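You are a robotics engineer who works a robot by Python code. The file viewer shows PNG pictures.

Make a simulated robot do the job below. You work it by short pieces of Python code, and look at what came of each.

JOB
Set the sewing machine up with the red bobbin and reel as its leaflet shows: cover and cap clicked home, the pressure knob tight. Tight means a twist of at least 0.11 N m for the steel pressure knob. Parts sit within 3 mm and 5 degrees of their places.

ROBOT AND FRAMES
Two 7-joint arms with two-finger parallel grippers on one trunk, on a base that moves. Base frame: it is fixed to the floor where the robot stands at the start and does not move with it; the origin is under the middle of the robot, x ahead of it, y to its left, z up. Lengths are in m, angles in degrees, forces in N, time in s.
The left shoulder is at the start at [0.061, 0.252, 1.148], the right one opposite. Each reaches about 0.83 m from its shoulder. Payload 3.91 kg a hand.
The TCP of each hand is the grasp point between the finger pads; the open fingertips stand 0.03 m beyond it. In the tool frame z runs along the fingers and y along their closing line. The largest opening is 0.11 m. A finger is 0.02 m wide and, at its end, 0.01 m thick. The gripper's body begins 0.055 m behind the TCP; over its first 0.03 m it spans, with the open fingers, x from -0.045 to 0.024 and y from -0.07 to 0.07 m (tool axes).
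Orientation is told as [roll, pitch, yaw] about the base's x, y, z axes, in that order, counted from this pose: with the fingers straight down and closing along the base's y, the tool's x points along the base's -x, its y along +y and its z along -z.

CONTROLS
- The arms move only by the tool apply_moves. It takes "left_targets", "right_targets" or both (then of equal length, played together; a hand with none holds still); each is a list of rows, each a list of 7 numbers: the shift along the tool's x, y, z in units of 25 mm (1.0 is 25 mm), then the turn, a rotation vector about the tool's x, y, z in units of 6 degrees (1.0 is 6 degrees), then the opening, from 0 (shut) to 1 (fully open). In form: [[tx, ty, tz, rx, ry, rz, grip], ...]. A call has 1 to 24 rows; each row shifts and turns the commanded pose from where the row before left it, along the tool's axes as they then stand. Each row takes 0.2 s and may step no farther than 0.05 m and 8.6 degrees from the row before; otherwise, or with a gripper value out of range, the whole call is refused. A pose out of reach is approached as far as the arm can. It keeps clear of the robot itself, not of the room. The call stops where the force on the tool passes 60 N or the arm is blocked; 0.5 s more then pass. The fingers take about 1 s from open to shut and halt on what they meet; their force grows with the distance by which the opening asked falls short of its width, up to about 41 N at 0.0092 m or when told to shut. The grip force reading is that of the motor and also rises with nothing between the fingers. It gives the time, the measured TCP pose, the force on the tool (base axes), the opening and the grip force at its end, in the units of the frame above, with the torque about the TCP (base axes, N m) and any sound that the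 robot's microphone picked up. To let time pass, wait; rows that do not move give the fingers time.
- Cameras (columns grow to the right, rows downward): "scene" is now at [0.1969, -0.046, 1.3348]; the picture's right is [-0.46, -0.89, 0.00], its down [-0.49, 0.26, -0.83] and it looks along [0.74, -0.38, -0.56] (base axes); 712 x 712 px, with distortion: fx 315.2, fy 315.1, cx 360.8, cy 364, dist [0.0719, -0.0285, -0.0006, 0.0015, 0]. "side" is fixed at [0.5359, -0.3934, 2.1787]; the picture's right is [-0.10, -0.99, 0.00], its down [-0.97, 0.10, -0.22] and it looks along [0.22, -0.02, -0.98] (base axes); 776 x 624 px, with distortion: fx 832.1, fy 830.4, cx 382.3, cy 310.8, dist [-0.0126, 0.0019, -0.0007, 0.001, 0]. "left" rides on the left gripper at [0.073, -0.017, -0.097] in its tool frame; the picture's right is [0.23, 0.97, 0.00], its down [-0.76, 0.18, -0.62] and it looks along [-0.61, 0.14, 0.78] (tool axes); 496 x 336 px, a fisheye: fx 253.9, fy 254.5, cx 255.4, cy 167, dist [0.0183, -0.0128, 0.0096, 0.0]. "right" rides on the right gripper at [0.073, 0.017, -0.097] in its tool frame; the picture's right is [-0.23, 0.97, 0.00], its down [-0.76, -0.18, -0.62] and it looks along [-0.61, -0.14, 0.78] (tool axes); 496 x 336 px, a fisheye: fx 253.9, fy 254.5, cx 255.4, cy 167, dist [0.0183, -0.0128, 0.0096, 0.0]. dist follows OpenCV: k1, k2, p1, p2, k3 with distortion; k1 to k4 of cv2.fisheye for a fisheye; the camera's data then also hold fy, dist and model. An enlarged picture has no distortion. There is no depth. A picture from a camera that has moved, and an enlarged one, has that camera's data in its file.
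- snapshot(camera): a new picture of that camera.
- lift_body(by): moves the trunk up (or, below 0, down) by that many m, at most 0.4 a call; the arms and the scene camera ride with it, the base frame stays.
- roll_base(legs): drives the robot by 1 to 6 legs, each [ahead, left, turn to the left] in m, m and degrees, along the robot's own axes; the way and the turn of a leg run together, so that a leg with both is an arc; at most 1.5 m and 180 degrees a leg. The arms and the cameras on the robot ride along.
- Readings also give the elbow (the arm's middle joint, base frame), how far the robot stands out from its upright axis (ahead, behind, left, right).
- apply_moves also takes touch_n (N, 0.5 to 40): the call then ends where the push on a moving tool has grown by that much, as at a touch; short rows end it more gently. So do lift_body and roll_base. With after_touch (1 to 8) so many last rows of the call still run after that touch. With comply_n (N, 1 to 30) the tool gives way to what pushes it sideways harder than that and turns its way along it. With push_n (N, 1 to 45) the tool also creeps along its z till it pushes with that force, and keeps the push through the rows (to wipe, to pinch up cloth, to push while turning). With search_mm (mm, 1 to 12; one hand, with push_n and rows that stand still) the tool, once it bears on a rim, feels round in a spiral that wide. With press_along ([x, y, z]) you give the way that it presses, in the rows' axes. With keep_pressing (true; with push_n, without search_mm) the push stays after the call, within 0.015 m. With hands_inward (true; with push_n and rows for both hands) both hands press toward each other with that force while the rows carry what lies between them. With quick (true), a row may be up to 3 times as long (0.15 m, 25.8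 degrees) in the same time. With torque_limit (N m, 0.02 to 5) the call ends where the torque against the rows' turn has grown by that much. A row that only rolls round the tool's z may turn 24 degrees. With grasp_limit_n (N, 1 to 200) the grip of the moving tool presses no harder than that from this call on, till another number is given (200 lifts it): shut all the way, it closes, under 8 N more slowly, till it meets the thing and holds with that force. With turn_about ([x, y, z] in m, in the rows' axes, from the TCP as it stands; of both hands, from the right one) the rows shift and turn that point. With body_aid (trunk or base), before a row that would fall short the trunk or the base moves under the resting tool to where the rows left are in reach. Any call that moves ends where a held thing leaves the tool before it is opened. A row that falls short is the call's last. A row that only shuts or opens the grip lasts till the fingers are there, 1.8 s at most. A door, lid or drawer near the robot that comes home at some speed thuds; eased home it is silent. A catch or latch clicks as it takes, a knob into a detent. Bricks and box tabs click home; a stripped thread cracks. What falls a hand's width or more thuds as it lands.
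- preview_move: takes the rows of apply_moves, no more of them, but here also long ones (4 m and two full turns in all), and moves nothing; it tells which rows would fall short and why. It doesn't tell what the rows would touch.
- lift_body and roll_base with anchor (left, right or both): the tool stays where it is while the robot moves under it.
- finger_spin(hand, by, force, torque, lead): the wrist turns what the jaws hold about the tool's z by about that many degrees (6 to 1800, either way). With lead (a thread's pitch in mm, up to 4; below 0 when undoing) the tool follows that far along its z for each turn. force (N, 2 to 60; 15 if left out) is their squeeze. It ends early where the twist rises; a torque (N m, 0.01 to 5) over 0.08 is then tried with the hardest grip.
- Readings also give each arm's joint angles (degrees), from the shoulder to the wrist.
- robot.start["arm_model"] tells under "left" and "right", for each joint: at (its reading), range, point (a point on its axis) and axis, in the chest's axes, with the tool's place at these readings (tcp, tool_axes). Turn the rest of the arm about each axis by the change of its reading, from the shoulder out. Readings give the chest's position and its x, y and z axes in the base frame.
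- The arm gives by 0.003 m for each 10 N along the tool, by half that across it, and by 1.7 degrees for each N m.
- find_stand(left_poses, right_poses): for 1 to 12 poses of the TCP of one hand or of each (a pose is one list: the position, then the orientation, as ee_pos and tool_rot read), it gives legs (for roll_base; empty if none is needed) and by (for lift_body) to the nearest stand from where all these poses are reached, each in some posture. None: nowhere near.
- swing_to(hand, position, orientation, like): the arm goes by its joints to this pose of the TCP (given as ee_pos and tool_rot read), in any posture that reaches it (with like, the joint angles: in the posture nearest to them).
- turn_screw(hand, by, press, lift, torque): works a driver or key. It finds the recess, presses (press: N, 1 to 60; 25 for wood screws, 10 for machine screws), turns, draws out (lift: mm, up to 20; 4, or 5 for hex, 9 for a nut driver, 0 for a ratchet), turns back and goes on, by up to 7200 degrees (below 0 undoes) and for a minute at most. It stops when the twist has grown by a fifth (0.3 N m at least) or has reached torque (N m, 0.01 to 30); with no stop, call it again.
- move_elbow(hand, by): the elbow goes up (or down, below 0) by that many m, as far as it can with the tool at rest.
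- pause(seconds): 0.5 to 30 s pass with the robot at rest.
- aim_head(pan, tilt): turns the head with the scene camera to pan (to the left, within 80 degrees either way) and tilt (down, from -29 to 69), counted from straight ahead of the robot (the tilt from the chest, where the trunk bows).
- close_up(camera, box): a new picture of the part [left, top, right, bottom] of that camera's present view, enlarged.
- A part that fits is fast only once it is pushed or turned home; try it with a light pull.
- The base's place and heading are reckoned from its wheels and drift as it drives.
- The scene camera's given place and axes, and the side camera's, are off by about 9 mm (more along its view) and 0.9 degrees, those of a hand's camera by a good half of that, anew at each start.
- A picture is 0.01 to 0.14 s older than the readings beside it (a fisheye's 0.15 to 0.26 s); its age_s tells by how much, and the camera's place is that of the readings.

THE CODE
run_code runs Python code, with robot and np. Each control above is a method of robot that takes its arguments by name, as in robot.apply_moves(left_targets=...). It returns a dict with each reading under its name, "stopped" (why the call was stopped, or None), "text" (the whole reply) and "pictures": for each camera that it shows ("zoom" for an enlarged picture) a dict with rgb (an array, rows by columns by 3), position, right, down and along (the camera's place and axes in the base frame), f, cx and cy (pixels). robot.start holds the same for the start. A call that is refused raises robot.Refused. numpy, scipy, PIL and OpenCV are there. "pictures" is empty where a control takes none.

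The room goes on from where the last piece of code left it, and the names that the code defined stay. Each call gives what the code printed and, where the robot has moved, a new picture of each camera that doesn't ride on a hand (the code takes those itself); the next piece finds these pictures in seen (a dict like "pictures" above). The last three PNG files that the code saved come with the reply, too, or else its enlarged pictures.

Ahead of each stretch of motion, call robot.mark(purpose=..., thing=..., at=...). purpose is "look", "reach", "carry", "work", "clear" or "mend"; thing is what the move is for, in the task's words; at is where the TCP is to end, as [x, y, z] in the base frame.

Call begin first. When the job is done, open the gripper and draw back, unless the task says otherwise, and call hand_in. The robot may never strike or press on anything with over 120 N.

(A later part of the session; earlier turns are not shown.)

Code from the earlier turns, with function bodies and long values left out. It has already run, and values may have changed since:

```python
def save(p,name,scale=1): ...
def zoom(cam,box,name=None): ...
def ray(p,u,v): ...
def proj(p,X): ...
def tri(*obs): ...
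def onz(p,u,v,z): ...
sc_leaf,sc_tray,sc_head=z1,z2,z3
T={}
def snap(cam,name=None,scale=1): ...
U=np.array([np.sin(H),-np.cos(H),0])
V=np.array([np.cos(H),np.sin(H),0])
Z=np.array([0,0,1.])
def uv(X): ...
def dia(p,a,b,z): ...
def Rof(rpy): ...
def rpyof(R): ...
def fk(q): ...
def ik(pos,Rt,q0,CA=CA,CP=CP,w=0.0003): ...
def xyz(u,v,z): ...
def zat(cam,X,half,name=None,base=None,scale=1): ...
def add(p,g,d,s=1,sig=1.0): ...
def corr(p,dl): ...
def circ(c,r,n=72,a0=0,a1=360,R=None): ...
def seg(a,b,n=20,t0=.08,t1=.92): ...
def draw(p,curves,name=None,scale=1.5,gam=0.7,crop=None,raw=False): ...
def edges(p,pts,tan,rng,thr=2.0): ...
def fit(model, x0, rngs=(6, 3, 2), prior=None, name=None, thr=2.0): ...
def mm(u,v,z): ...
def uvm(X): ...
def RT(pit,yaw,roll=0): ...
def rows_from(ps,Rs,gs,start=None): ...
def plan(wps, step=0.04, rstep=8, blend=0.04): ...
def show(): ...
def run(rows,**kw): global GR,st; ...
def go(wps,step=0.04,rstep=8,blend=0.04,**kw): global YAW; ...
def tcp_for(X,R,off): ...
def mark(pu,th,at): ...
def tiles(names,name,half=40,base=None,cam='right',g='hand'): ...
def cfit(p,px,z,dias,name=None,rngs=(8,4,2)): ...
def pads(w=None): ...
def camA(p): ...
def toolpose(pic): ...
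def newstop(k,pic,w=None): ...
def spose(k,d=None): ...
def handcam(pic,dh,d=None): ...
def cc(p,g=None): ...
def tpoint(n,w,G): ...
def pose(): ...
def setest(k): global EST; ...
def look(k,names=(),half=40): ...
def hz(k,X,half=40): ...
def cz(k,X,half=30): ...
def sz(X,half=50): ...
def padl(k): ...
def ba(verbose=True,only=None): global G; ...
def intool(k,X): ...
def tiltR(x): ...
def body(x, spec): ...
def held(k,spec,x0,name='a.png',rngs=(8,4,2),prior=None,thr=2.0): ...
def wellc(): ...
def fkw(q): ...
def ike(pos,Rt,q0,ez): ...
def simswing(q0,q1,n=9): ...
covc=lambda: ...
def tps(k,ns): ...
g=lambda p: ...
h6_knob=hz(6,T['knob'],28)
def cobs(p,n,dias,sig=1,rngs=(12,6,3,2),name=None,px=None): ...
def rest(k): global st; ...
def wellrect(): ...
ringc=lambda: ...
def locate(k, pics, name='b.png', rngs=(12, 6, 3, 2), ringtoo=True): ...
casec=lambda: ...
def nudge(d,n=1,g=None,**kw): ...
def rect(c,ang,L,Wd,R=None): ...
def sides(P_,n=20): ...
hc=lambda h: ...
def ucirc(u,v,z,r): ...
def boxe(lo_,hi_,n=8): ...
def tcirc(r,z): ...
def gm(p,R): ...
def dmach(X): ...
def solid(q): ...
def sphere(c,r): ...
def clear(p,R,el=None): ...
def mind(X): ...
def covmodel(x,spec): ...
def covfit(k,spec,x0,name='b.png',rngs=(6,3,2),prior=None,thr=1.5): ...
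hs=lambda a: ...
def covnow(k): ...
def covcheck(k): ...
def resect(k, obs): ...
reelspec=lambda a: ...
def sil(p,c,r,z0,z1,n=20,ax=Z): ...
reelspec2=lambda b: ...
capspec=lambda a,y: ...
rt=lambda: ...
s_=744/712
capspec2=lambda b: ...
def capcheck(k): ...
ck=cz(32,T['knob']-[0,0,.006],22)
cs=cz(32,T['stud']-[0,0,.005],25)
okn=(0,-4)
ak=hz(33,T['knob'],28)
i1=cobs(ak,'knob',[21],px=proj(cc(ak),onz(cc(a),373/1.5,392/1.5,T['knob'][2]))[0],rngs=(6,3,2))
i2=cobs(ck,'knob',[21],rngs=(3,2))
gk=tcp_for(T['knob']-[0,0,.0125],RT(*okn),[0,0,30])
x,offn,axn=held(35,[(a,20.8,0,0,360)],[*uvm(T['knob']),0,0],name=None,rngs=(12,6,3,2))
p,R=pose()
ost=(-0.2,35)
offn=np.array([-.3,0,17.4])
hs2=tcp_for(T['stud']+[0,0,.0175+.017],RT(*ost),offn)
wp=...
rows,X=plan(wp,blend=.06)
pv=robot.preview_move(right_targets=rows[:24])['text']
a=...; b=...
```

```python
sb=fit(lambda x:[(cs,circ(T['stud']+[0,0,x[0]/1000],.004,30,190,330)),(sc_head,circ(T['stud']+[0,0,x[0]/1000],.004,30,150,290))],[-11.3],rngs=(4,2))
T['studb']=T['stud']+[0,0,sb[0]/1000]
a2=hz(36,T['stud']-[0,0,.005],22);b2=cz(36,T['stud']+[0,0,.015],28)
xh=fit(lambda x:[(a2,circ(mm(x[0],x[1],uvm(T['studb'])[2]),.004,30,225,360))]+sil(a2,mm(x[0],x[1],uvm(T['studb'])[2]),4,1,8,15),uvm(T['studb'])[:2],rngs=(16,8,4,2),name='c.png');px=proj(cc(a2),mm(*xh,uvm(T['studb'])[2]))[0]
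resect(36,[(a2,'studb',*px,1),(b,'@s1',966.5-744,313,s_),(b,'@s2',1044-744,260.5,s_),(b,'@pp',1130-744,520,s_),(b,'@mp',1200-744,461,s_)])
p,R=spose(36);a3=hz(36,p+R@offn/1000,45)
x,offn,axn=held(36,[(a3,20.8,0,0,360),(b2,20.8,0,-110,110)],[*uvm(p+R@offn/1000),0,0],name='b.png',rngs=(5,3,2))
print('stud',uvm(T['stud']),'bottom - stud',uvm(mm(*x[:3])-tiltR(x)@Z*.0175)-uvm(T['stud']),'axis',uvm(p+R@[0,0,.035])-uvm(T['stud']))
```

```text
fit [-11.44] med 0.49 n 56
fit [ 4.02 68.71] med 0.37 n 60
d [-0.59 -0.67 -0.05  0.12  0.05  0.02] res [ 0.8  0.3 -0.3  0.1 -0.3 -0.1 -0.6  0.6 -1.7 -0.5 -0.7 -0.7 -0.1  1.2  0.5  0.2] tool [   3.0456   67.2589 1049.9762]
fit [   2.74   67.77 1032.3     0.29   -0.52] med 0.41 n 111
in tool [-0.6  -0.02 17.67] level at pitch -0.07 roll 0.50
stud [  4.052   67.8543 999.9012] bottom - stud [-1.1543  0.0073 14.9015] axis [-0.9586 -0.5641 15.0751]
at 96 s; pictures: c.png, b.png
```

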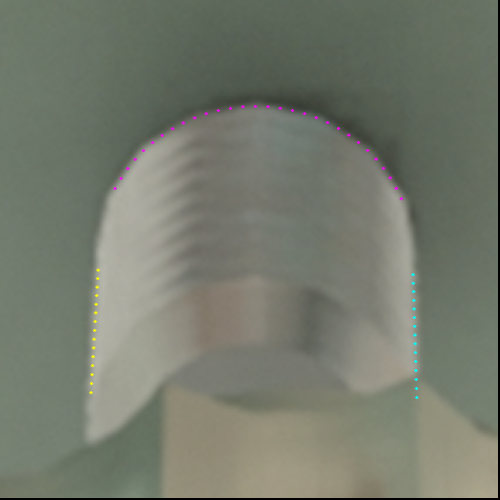

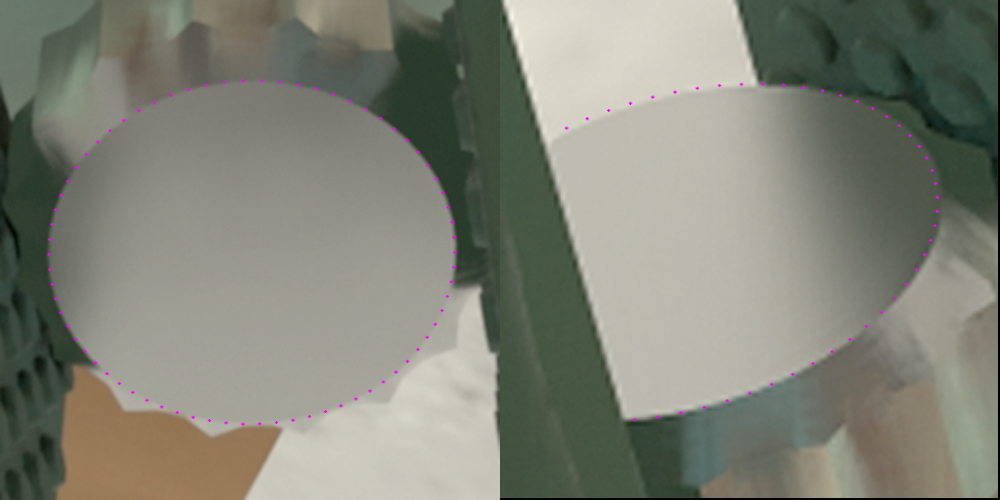

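```python
nudge([[1.1,.15,-z] for z in(6,12,14.5,16,17.5,19,20.5,22,23.5,25,26.5)],touch_n=3.5)
def knobcheck(k):
    p,R=spose(k);a=hz(k,p+R@offn/1000,50);b=cz(k,T['stud']+[0,0,.008],30)
    held(k,[(a,20.8,0,0,360)],[*uvm(p+R@offn/1000),0,0],name=None,rngs=(10,5,3,2))
    x,_,_=held(k,[(b,20.8,0,0,360)],[*uvm(p+R@offn/1000),0,0],name=None,rngs=(10,6,3,2),prior=lambda x:np.r_[(x[:2]-uvm(T['stud'])[:2])/.3,x[3:]/.3])
    print('knob bottom - stud top',x[:3]-[0,0,17.5]-uvm(T['stud']))
    save(np.hstack([draw(a,[],scale=1.5),draw(b,[circ(T['studb'],.0096),circ(mm(*x[:3]),.0104)],scale=744/712)]),'a.png')
rest(37);knobcheck(37)
```

```text
t 98.2 stop stopped in row 10 (right hand): the force on the tool changed by as much as was asked; the commanded pose now lies on the row's line, as far along as the tool got | tcp [   5.    66.9 1027.9] tip [  5.   66.8 997.9] rpy [ 0.1  0.1 35.4] F [-2.4, -1.0, 0.1] Tq [0.03, 0.04, 0.02] w 0.0236 22.1 
 q [123.1, 16.4, -89.1, 76.9, -83.6, 94.6, -154.5] elbow [ 0.26 -0.1   1.19] {"right joints allow a turn about the tool's z of": [330.0, -10.0], 'stopped in row 10 (right hand)': "the force on the tool changed by as much as was asked; the commanded pose now lies on the row's line, as far along as the tool got"}
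F [-3.02, -0.41, -0.06] w 0.0236 read [   5.    66.9 1027.9]
pic pose [   5.6   66.8 1027.6] [ 0.06  0.27 35.52]
fit [   5.52   66.43 1011.58    0.83    2.87] med 0.32 n 54
in tool [ 0.23  0.27 16.07] level at pitch 2.61 roll -1.79
fit [   4.07   67.84 1009.7     0.12   -0.03] med 0.02 n 142
in tool [-1.76  0.63 17.94] level at pitch 0.34 roll 0.15
knob bottom - stud top [ 0.0223 -0.0182 -7.6986]
at 99 s; pictures: scene, side, a.png
```

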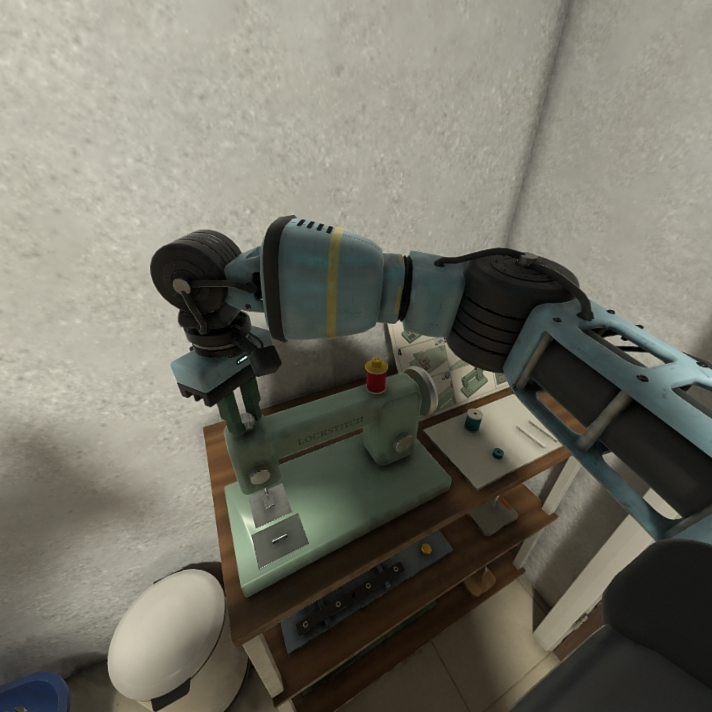

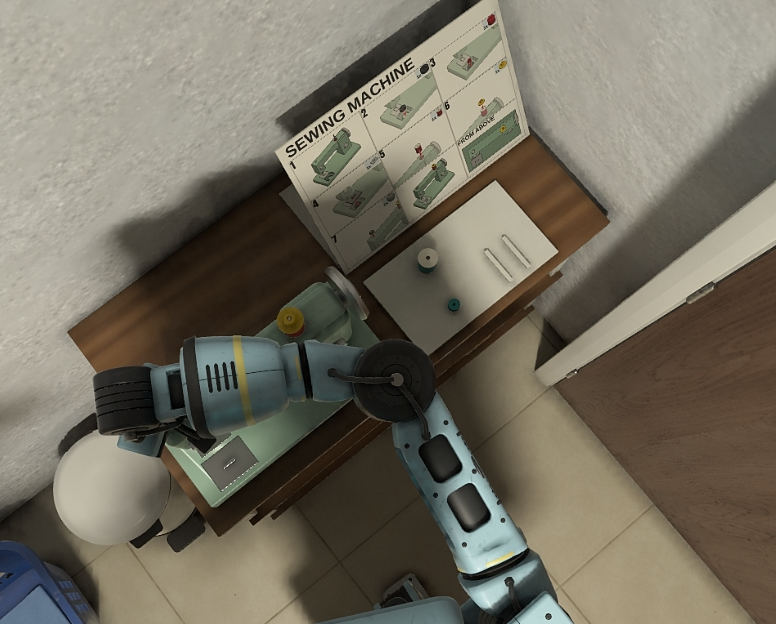

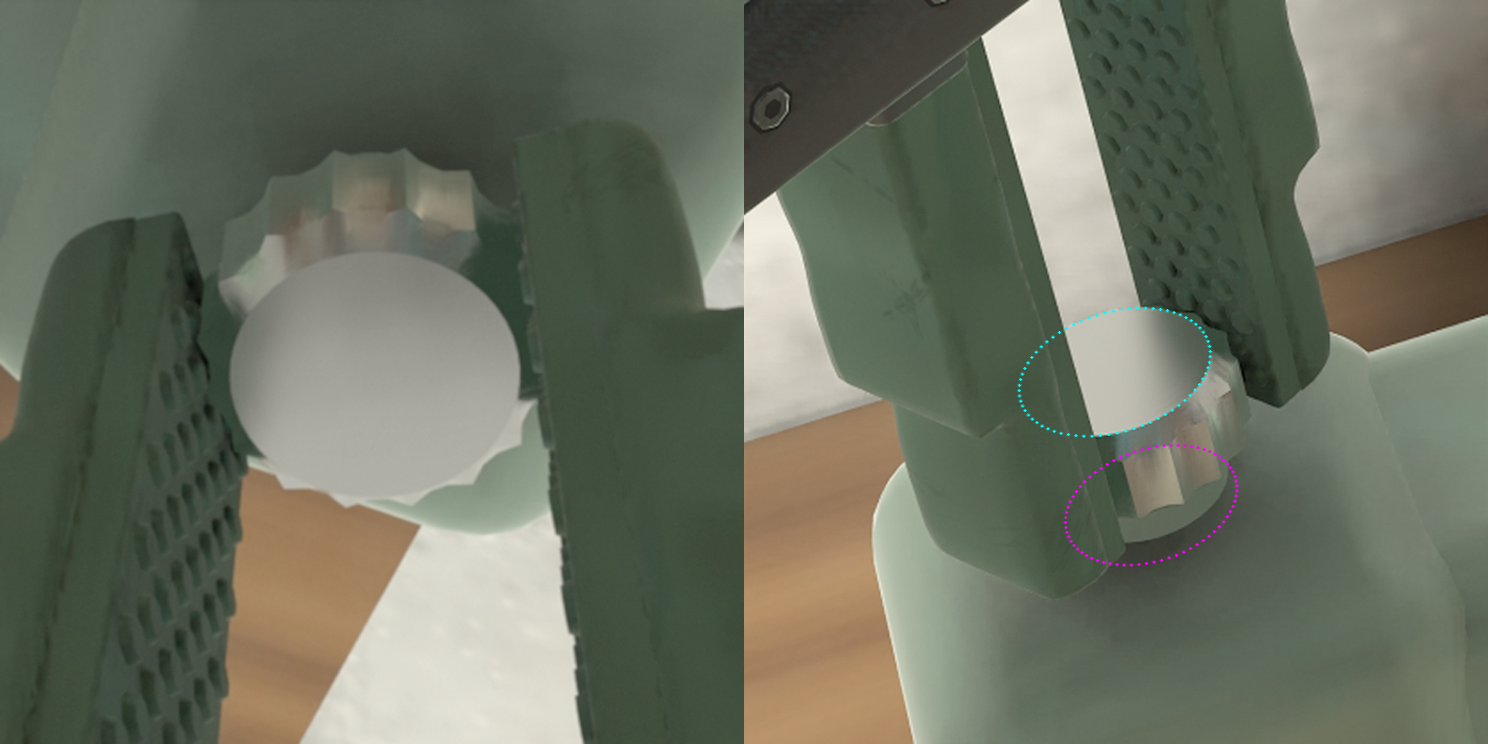

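```python
p,R=pose();mark('work','pressure knob',p-[0,0,.0037])
d=np.array([-.45,-.06,0])+R@[-.4,0,0]
nudge([d@U,d@V,-.8])
st=robot.finger_spin(hand='right',by=360,force=15,torque=0.16,lead=1.25);show();print(st['text'][:600])
rest(38);knobcheck(38)
```

```text
t 98.9 stop None | tcp [   5.    66.9 1027.9] tip [  5.   66.8 997.9] rpy [ 0.1  0.1 35.4] F [-2.9, -0.7, -0.8] Tq [0.05, 0.05, -0.02] w 0.0236 22.7 
 q [123.1, 16.4, -89.1, 76.9, -83.6, 94.6, -154.4] elbow [ 0.26 -0.1   1.19] {"right joints allow a turn about the tool's z of": [330.0, -10.0]}
t 111.1 stop None | tcp [   4.9   66.8 1027.2] tip [  4.8  66.8 997.2] rpy [  -0.1    0.2 -145.3] F [-0.9, 0.1, 0.9] Tq [0.02, 0.02, 0.02] w 0.0379 0.1 
 q [122.6, 16.5, -88.6, 77.3, -84.3, 94.6, 26.5] elbow [ 0.26 -0.11  1.19] {'left_mean force': [-0.02, 0.2, 0.16], 'right_mean force': [0.27, -0.08, -0.23], 'fingers rolled': 360.0, 'strokes': 3}
time_s: 111.1
left_ee_pos: [0.2585, 0.0798, 1.2284]
left_tool_rot: [0.0, 0.0, 33.4]
left_force: [-1.4, 1.6, 0.4]
left_mean force: [-0.02, 0.2, 0.16]
left_ft_torque: [0.01, 0.0, 0.0]
left_grip_width: 0.11
left_gripper_force: 0.1
left_joint angles: [21.0, 121.7, 40.6, 117.5, -45.2, 101.1, -134.8]
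left_elbow: [-0.0382, 0.1214, 1.336]
right_ee_pos: [0.672, -0.1174, 1.0272]
right_tool_rot: [-0.1, 0.2, -111.8]
right_force: [-0.9, 0.1, 0.9]
right_mean force: [0.27, -0.08, -0.23]
right_ft_torque: [0.02, 0.02, 0.02]
right_grip_width: 0.0379
right_gripper_force: 0.1
right_joint angles: [122.6, 16.5, -88
F [0.1, -0.44, -0.19] w 0.0379 read [   4.9   66.8 1027.1]
pic pose [   3.4   68.7 1026.3] [  -0.14    0.33 -145.23]
fit [   2.8    69.35 1010.38   -2.26    2.22] med 0.34 n 59
in tool [ 0.76 -0.06 15.95] level at pitch 0.92 roll 2.97
fit [   4.14   67.77 1008.44    0.14   -0.1 ] med 0.06 n 164
in tool [-1.31  0.16 17.88] level at pitch 0.26 roll -0.30
knob bottom - stud top [ 0.0926 -0.0831 -8.9597]
at 112 s; pictures: scene, side, a.png
```

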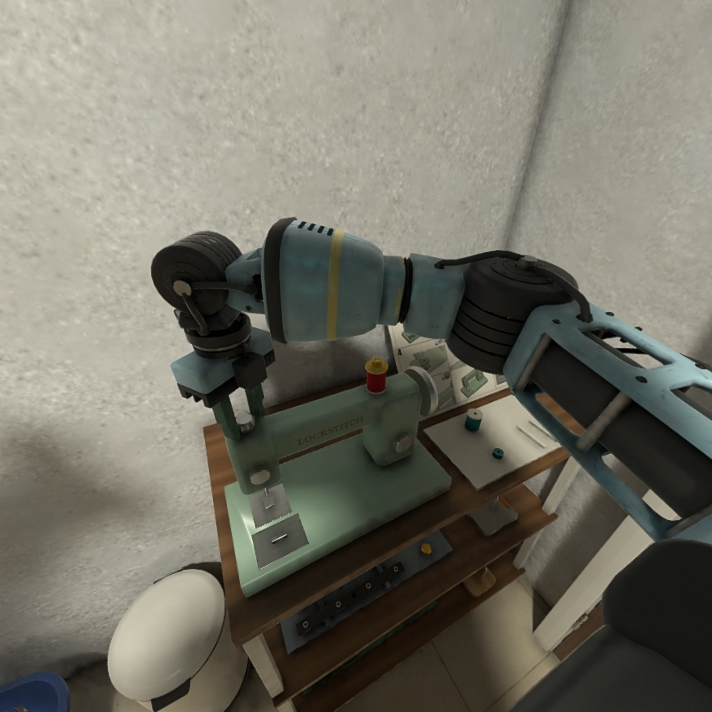

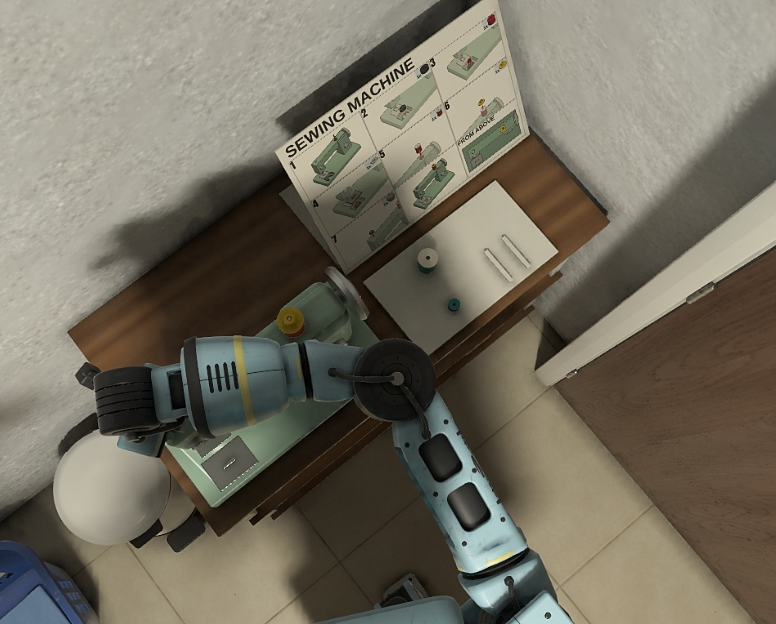

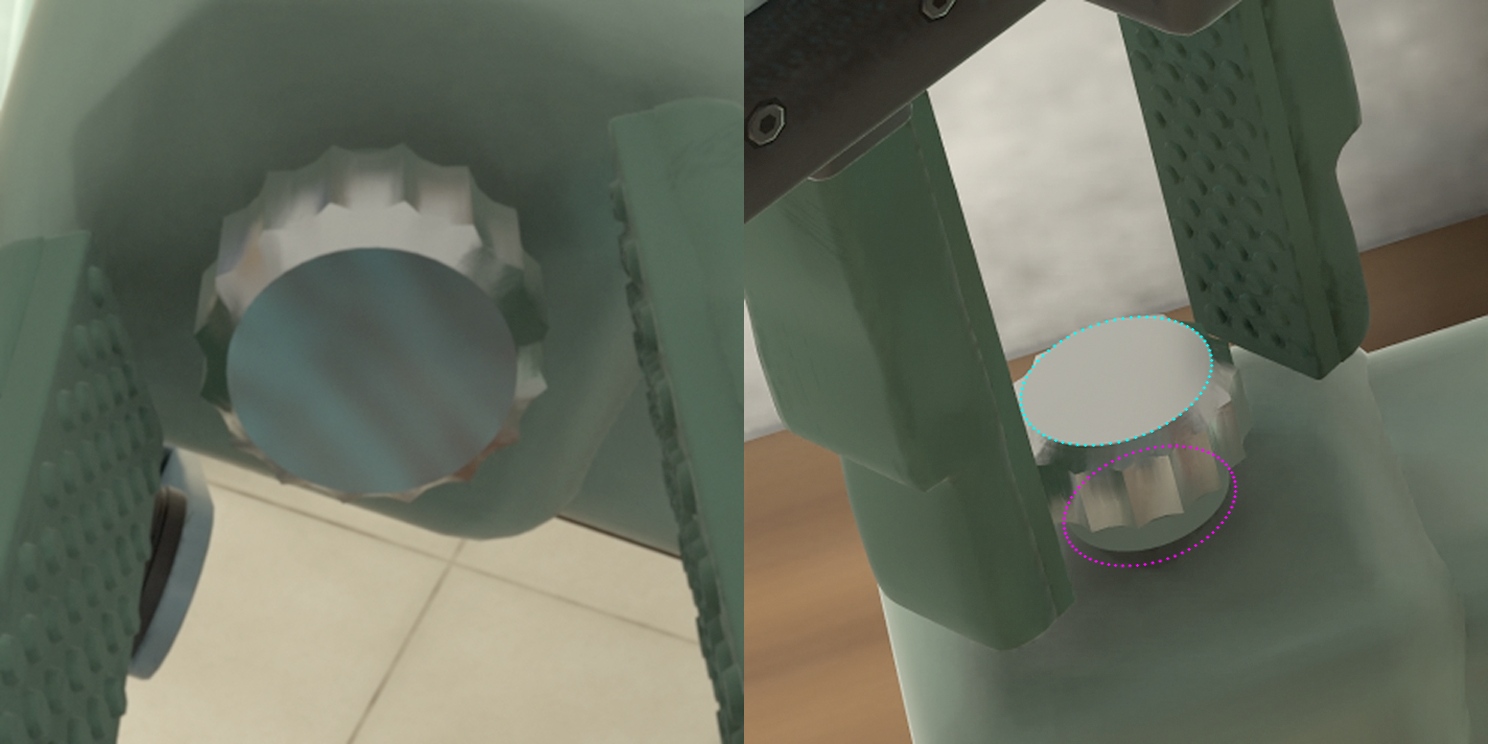

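```python
st=robot.finger_spin(hand='right',by=960,force=15,torque=0.16,lead=1.25);show();print(st['text'][-700:])
rest(39);knobcheck(39)
```

```text
t 150.2 stop the twist at the wrist rose to the torque asked for | tcp [   3.6   68.  1025.9] tip [  3.3  68.1 995.9] rpy [  0.1   0.6 -90.4] F [-0.2, 0.1, -0.5] Tq [-0.02, 0.01, 0.02] w 0.0379 0.0 
 q [116.5, 16.1, -79.3, 77.4, -91.3, 100.2, -28.3] elbow [ 0.26 -0.11  1.16] {'left_mean force': [0.11, 0.01, 0.18], 'right_mean force': [-0.19, 0.15, -0.1], 'fingers rolled': 719.0, 'strokes': 7}
23, -0.1156, 1.0259]
right_tool_rot: [0.1, 0.6, -56.9]
right_force: [-0.2, 0.1, -0.5]
right_mean force: [-0.19, 0.15, -0.1]
right_ft_torque: [-0.02, 0.01, 0.02]
right_grip_width: 0.0379
right_gripper_force: 0.0
right_joint angles: [116.5, 16.1, -79.3, 77.4, -91.3, 100.2, -28.3]
right_elbow: [0.6677, -0.426, 1.157]
trunk travel left (down, up): [-0.411, 0.104]
robot x, y, heading: [0.1713, -0.3732, 33.4]
stands out: [0.617, 0.287, 0.605, 0.388]
chest position: [0.2052, -0.35, 1.1564]
chest axes: [[0.7511, 0.4976, -0.434], [-0.5523, 0.8337, 0.0], [0.3618, 0.2397, 0.9009]]
head pan, tilt: [-27.6, 33.9]
fingers rolled: 719.0
strokes: 7
stopped: the twist at the wrist rose to the torque asked for
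F [0.04, 0.32, -0.32] w 0.0379 read [   3.6   68.  1025.9]
pic pose [   2.8   68.1 1024.3] [ -0.12   0.85 -90.25]
fit [   2.6    68.05 1006.42   -0.09    0.58] med 0.16 n 62
in tool [-0.03 -0.02 17.86] level at pitch 0.27 roll -0.03
fit [   3.35   67.85 1006.29    0.01   -0.  ] med 0.01 n 111
in tool [-0.78 -0.21 17.98] level at pitch 0.85 roll -0.13
knob bottom - stud top [ -0.7026  -0.0013 -11.116 ]
at 151 s; pictures: scene, side, a.png
```

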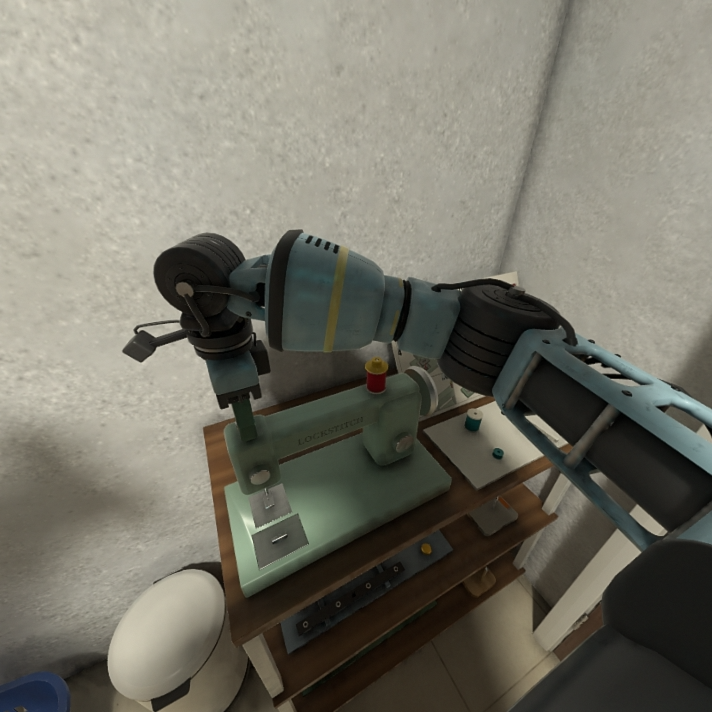

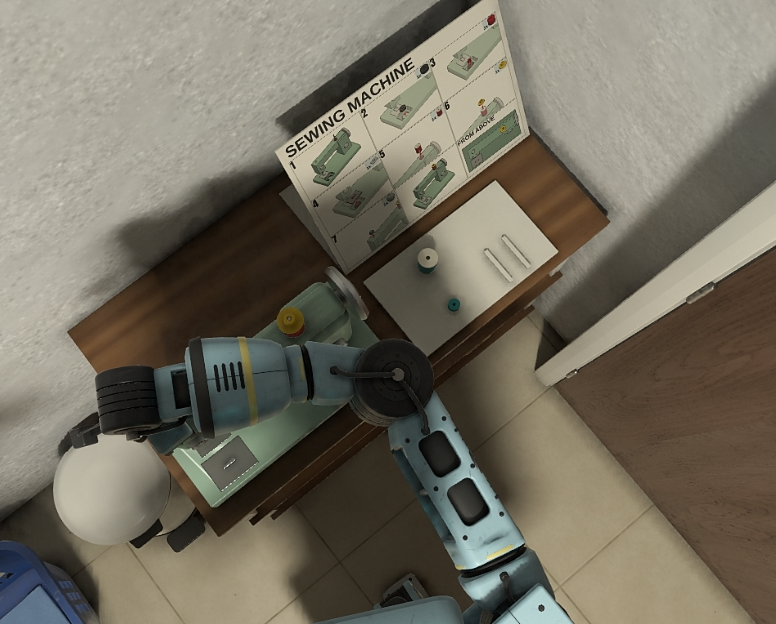

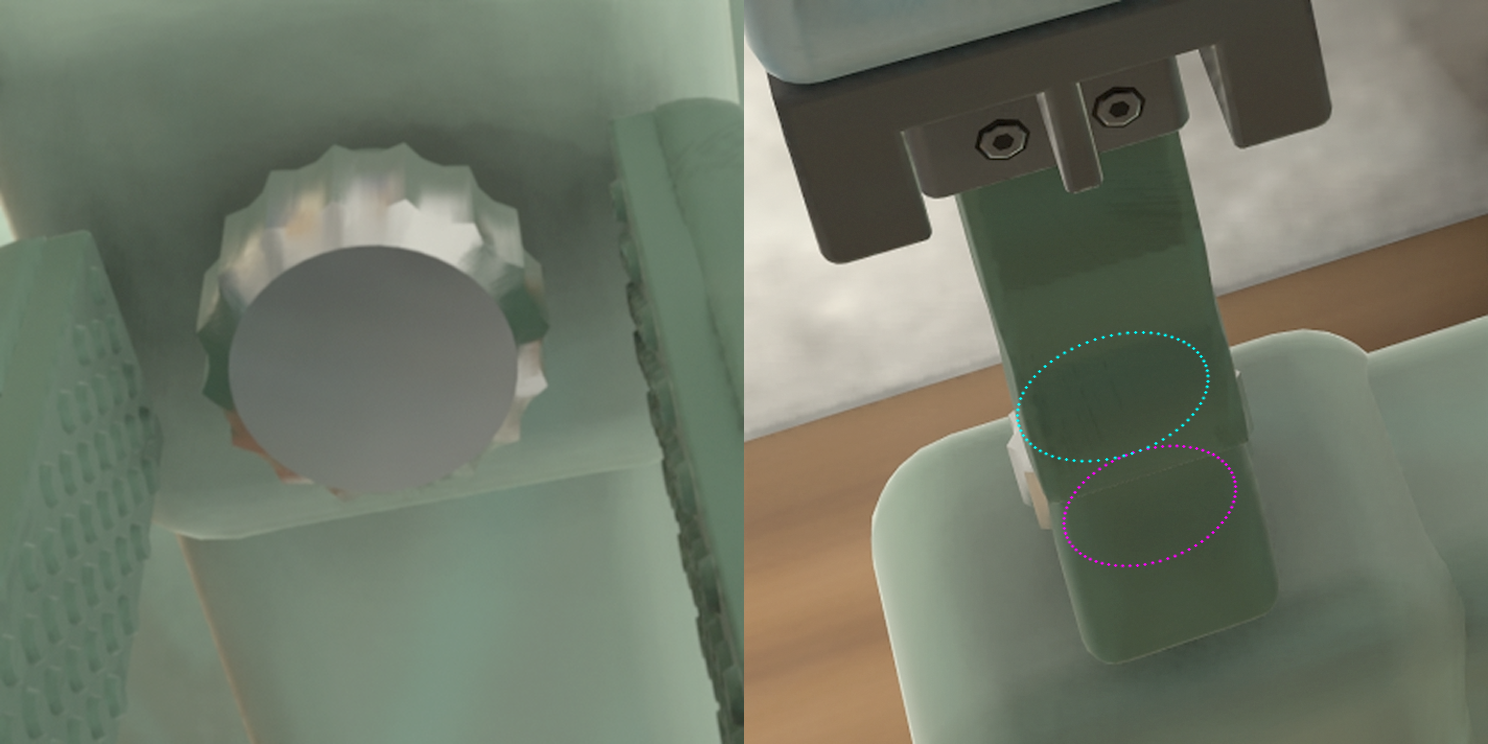

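```python
YAW=-90;GR=.038;p,R=pose();end=mm(190,-150,1130)
wp=[(p+[0,0,.06],(0,-90),.05),(end,(0,-60),.08)]
rows,X=plan(wp,blend=.04);pv=robot.preview_move(right_targets=rows)['text'];print(pv)
mark('clear','pressure knob',end)
go(wp,blend=.04);look(40)
b=cz(40,T['stud'],26);s1_=sz(T['stud'],40)
x,_,_=held(40,[(b,20.8,0,0,360),(s1_,20.8,0,0,360)],[*uvm(T['studb']+[0,0,.0175]),0,0],name=None,rngs=(6,3,2));print('knob top over head',x[:3]-uvm(T['studb']))
b2=cz(40,T['pin']-[0,0,.025],28);s2_=sz(T['pin'],40)
x,_,_=held(40,[(b2,16,0,0,360),(b2,38.05,-13.8,170,300),(s2_,38.05,-12.2,0,360),(s2_,6.57,0,0,360)],[*uvm(rt()+[0,0,.014]),0,0],name=None,rngs=(6,3,2));print('cap top over felt',x[:3]-uvm(T['felt']))
b3=cz(40,wellc(),40)
save(np.hstack([draw(b,[circ(T['studb'],.0096)],scale=.7),draw(b2,[],scale=.7),draw(b3,wellrect(),scale=.7)]),'a.png')
zoom('scene',[195,260,600,620],'b.png')
```

```text
every row is in reach
t 153.5 stop None | tcp [ 191.8 -152.  1128.2] tip [ 191.7 -152.1 1098.2] rpy [ -0.    0.2 -59.8] F [0.2, -0.9, 0.2] Tq [0.0, 0.01, 0.01] w 0.0806 0.0 
 q [134.6, 59.5, -75.3, 129.3, -61.9, 106.8, -44.9] elbow [ 0.46 -0.25  1.22] {"right joints allow a turn about the tool's z of": [220.0, -130.0]}
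pic pose [ 191.2 -152.6 1129.2] [ -0.09   0.24 -59.66]
fit [   4.17   67.92 1006.05    0.37   -0.43] med 0.46 n 129
in tool [ 49.49 285.01 122.94] level at pitch 0.79 roll -0.19
knob top over head [ 0.1159  0.0615 17.5883]
fit [ 218.33   65.26 1044.18   -0.12   -0.17] med 0.33 n 234
in tool [-133.84  174.47   84.23] level at pitch 0.32 roll 0.10
cap top over felt [-0.0049  0.0324 58.4433]
at 154 s; pictures: scene, side, a.png, b.png
```

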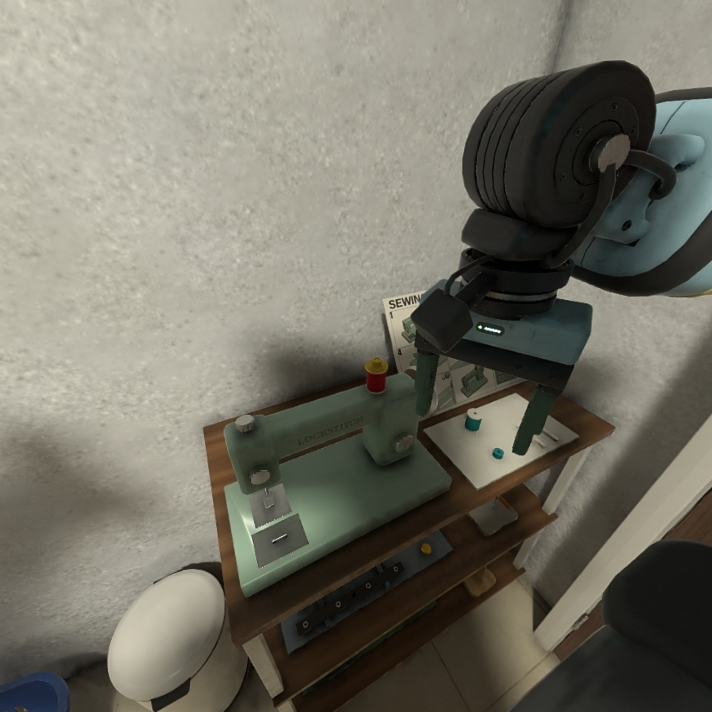

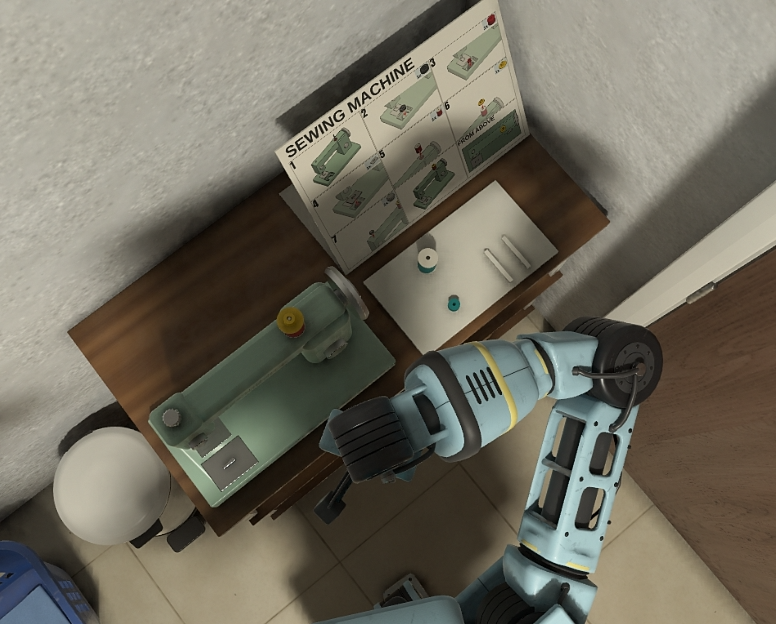

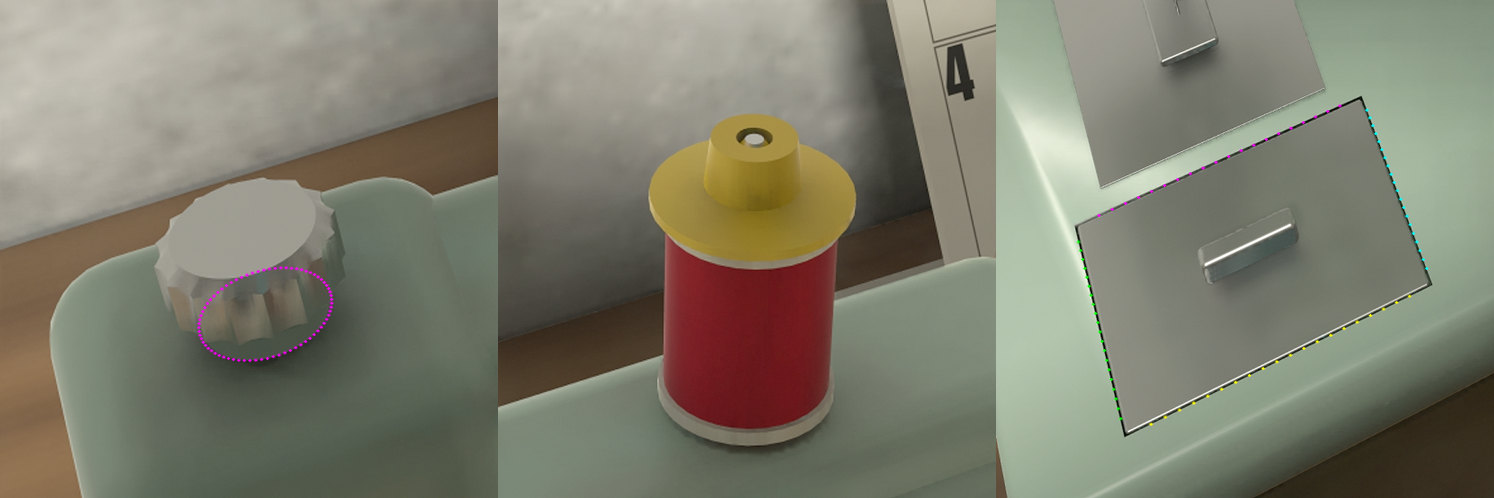

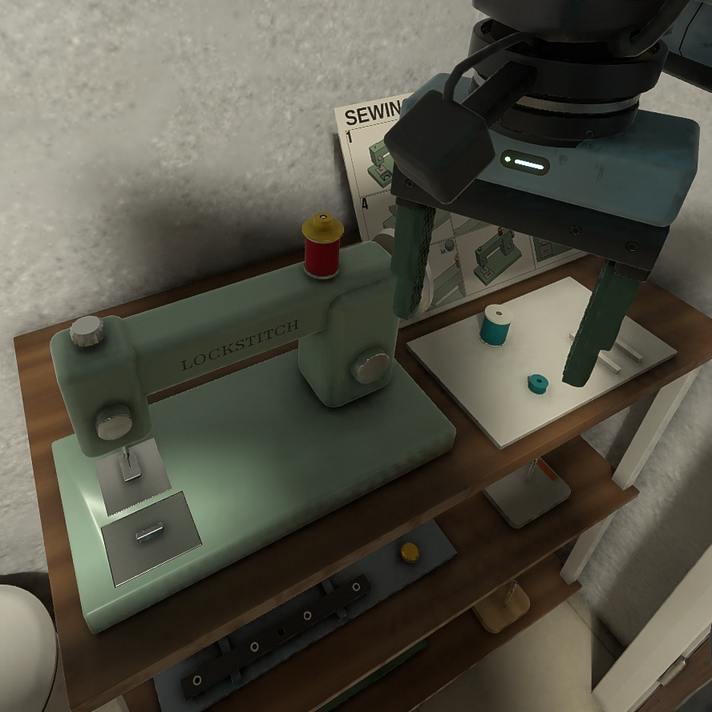

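Request:
hand_in()

```text
Handed in.
```

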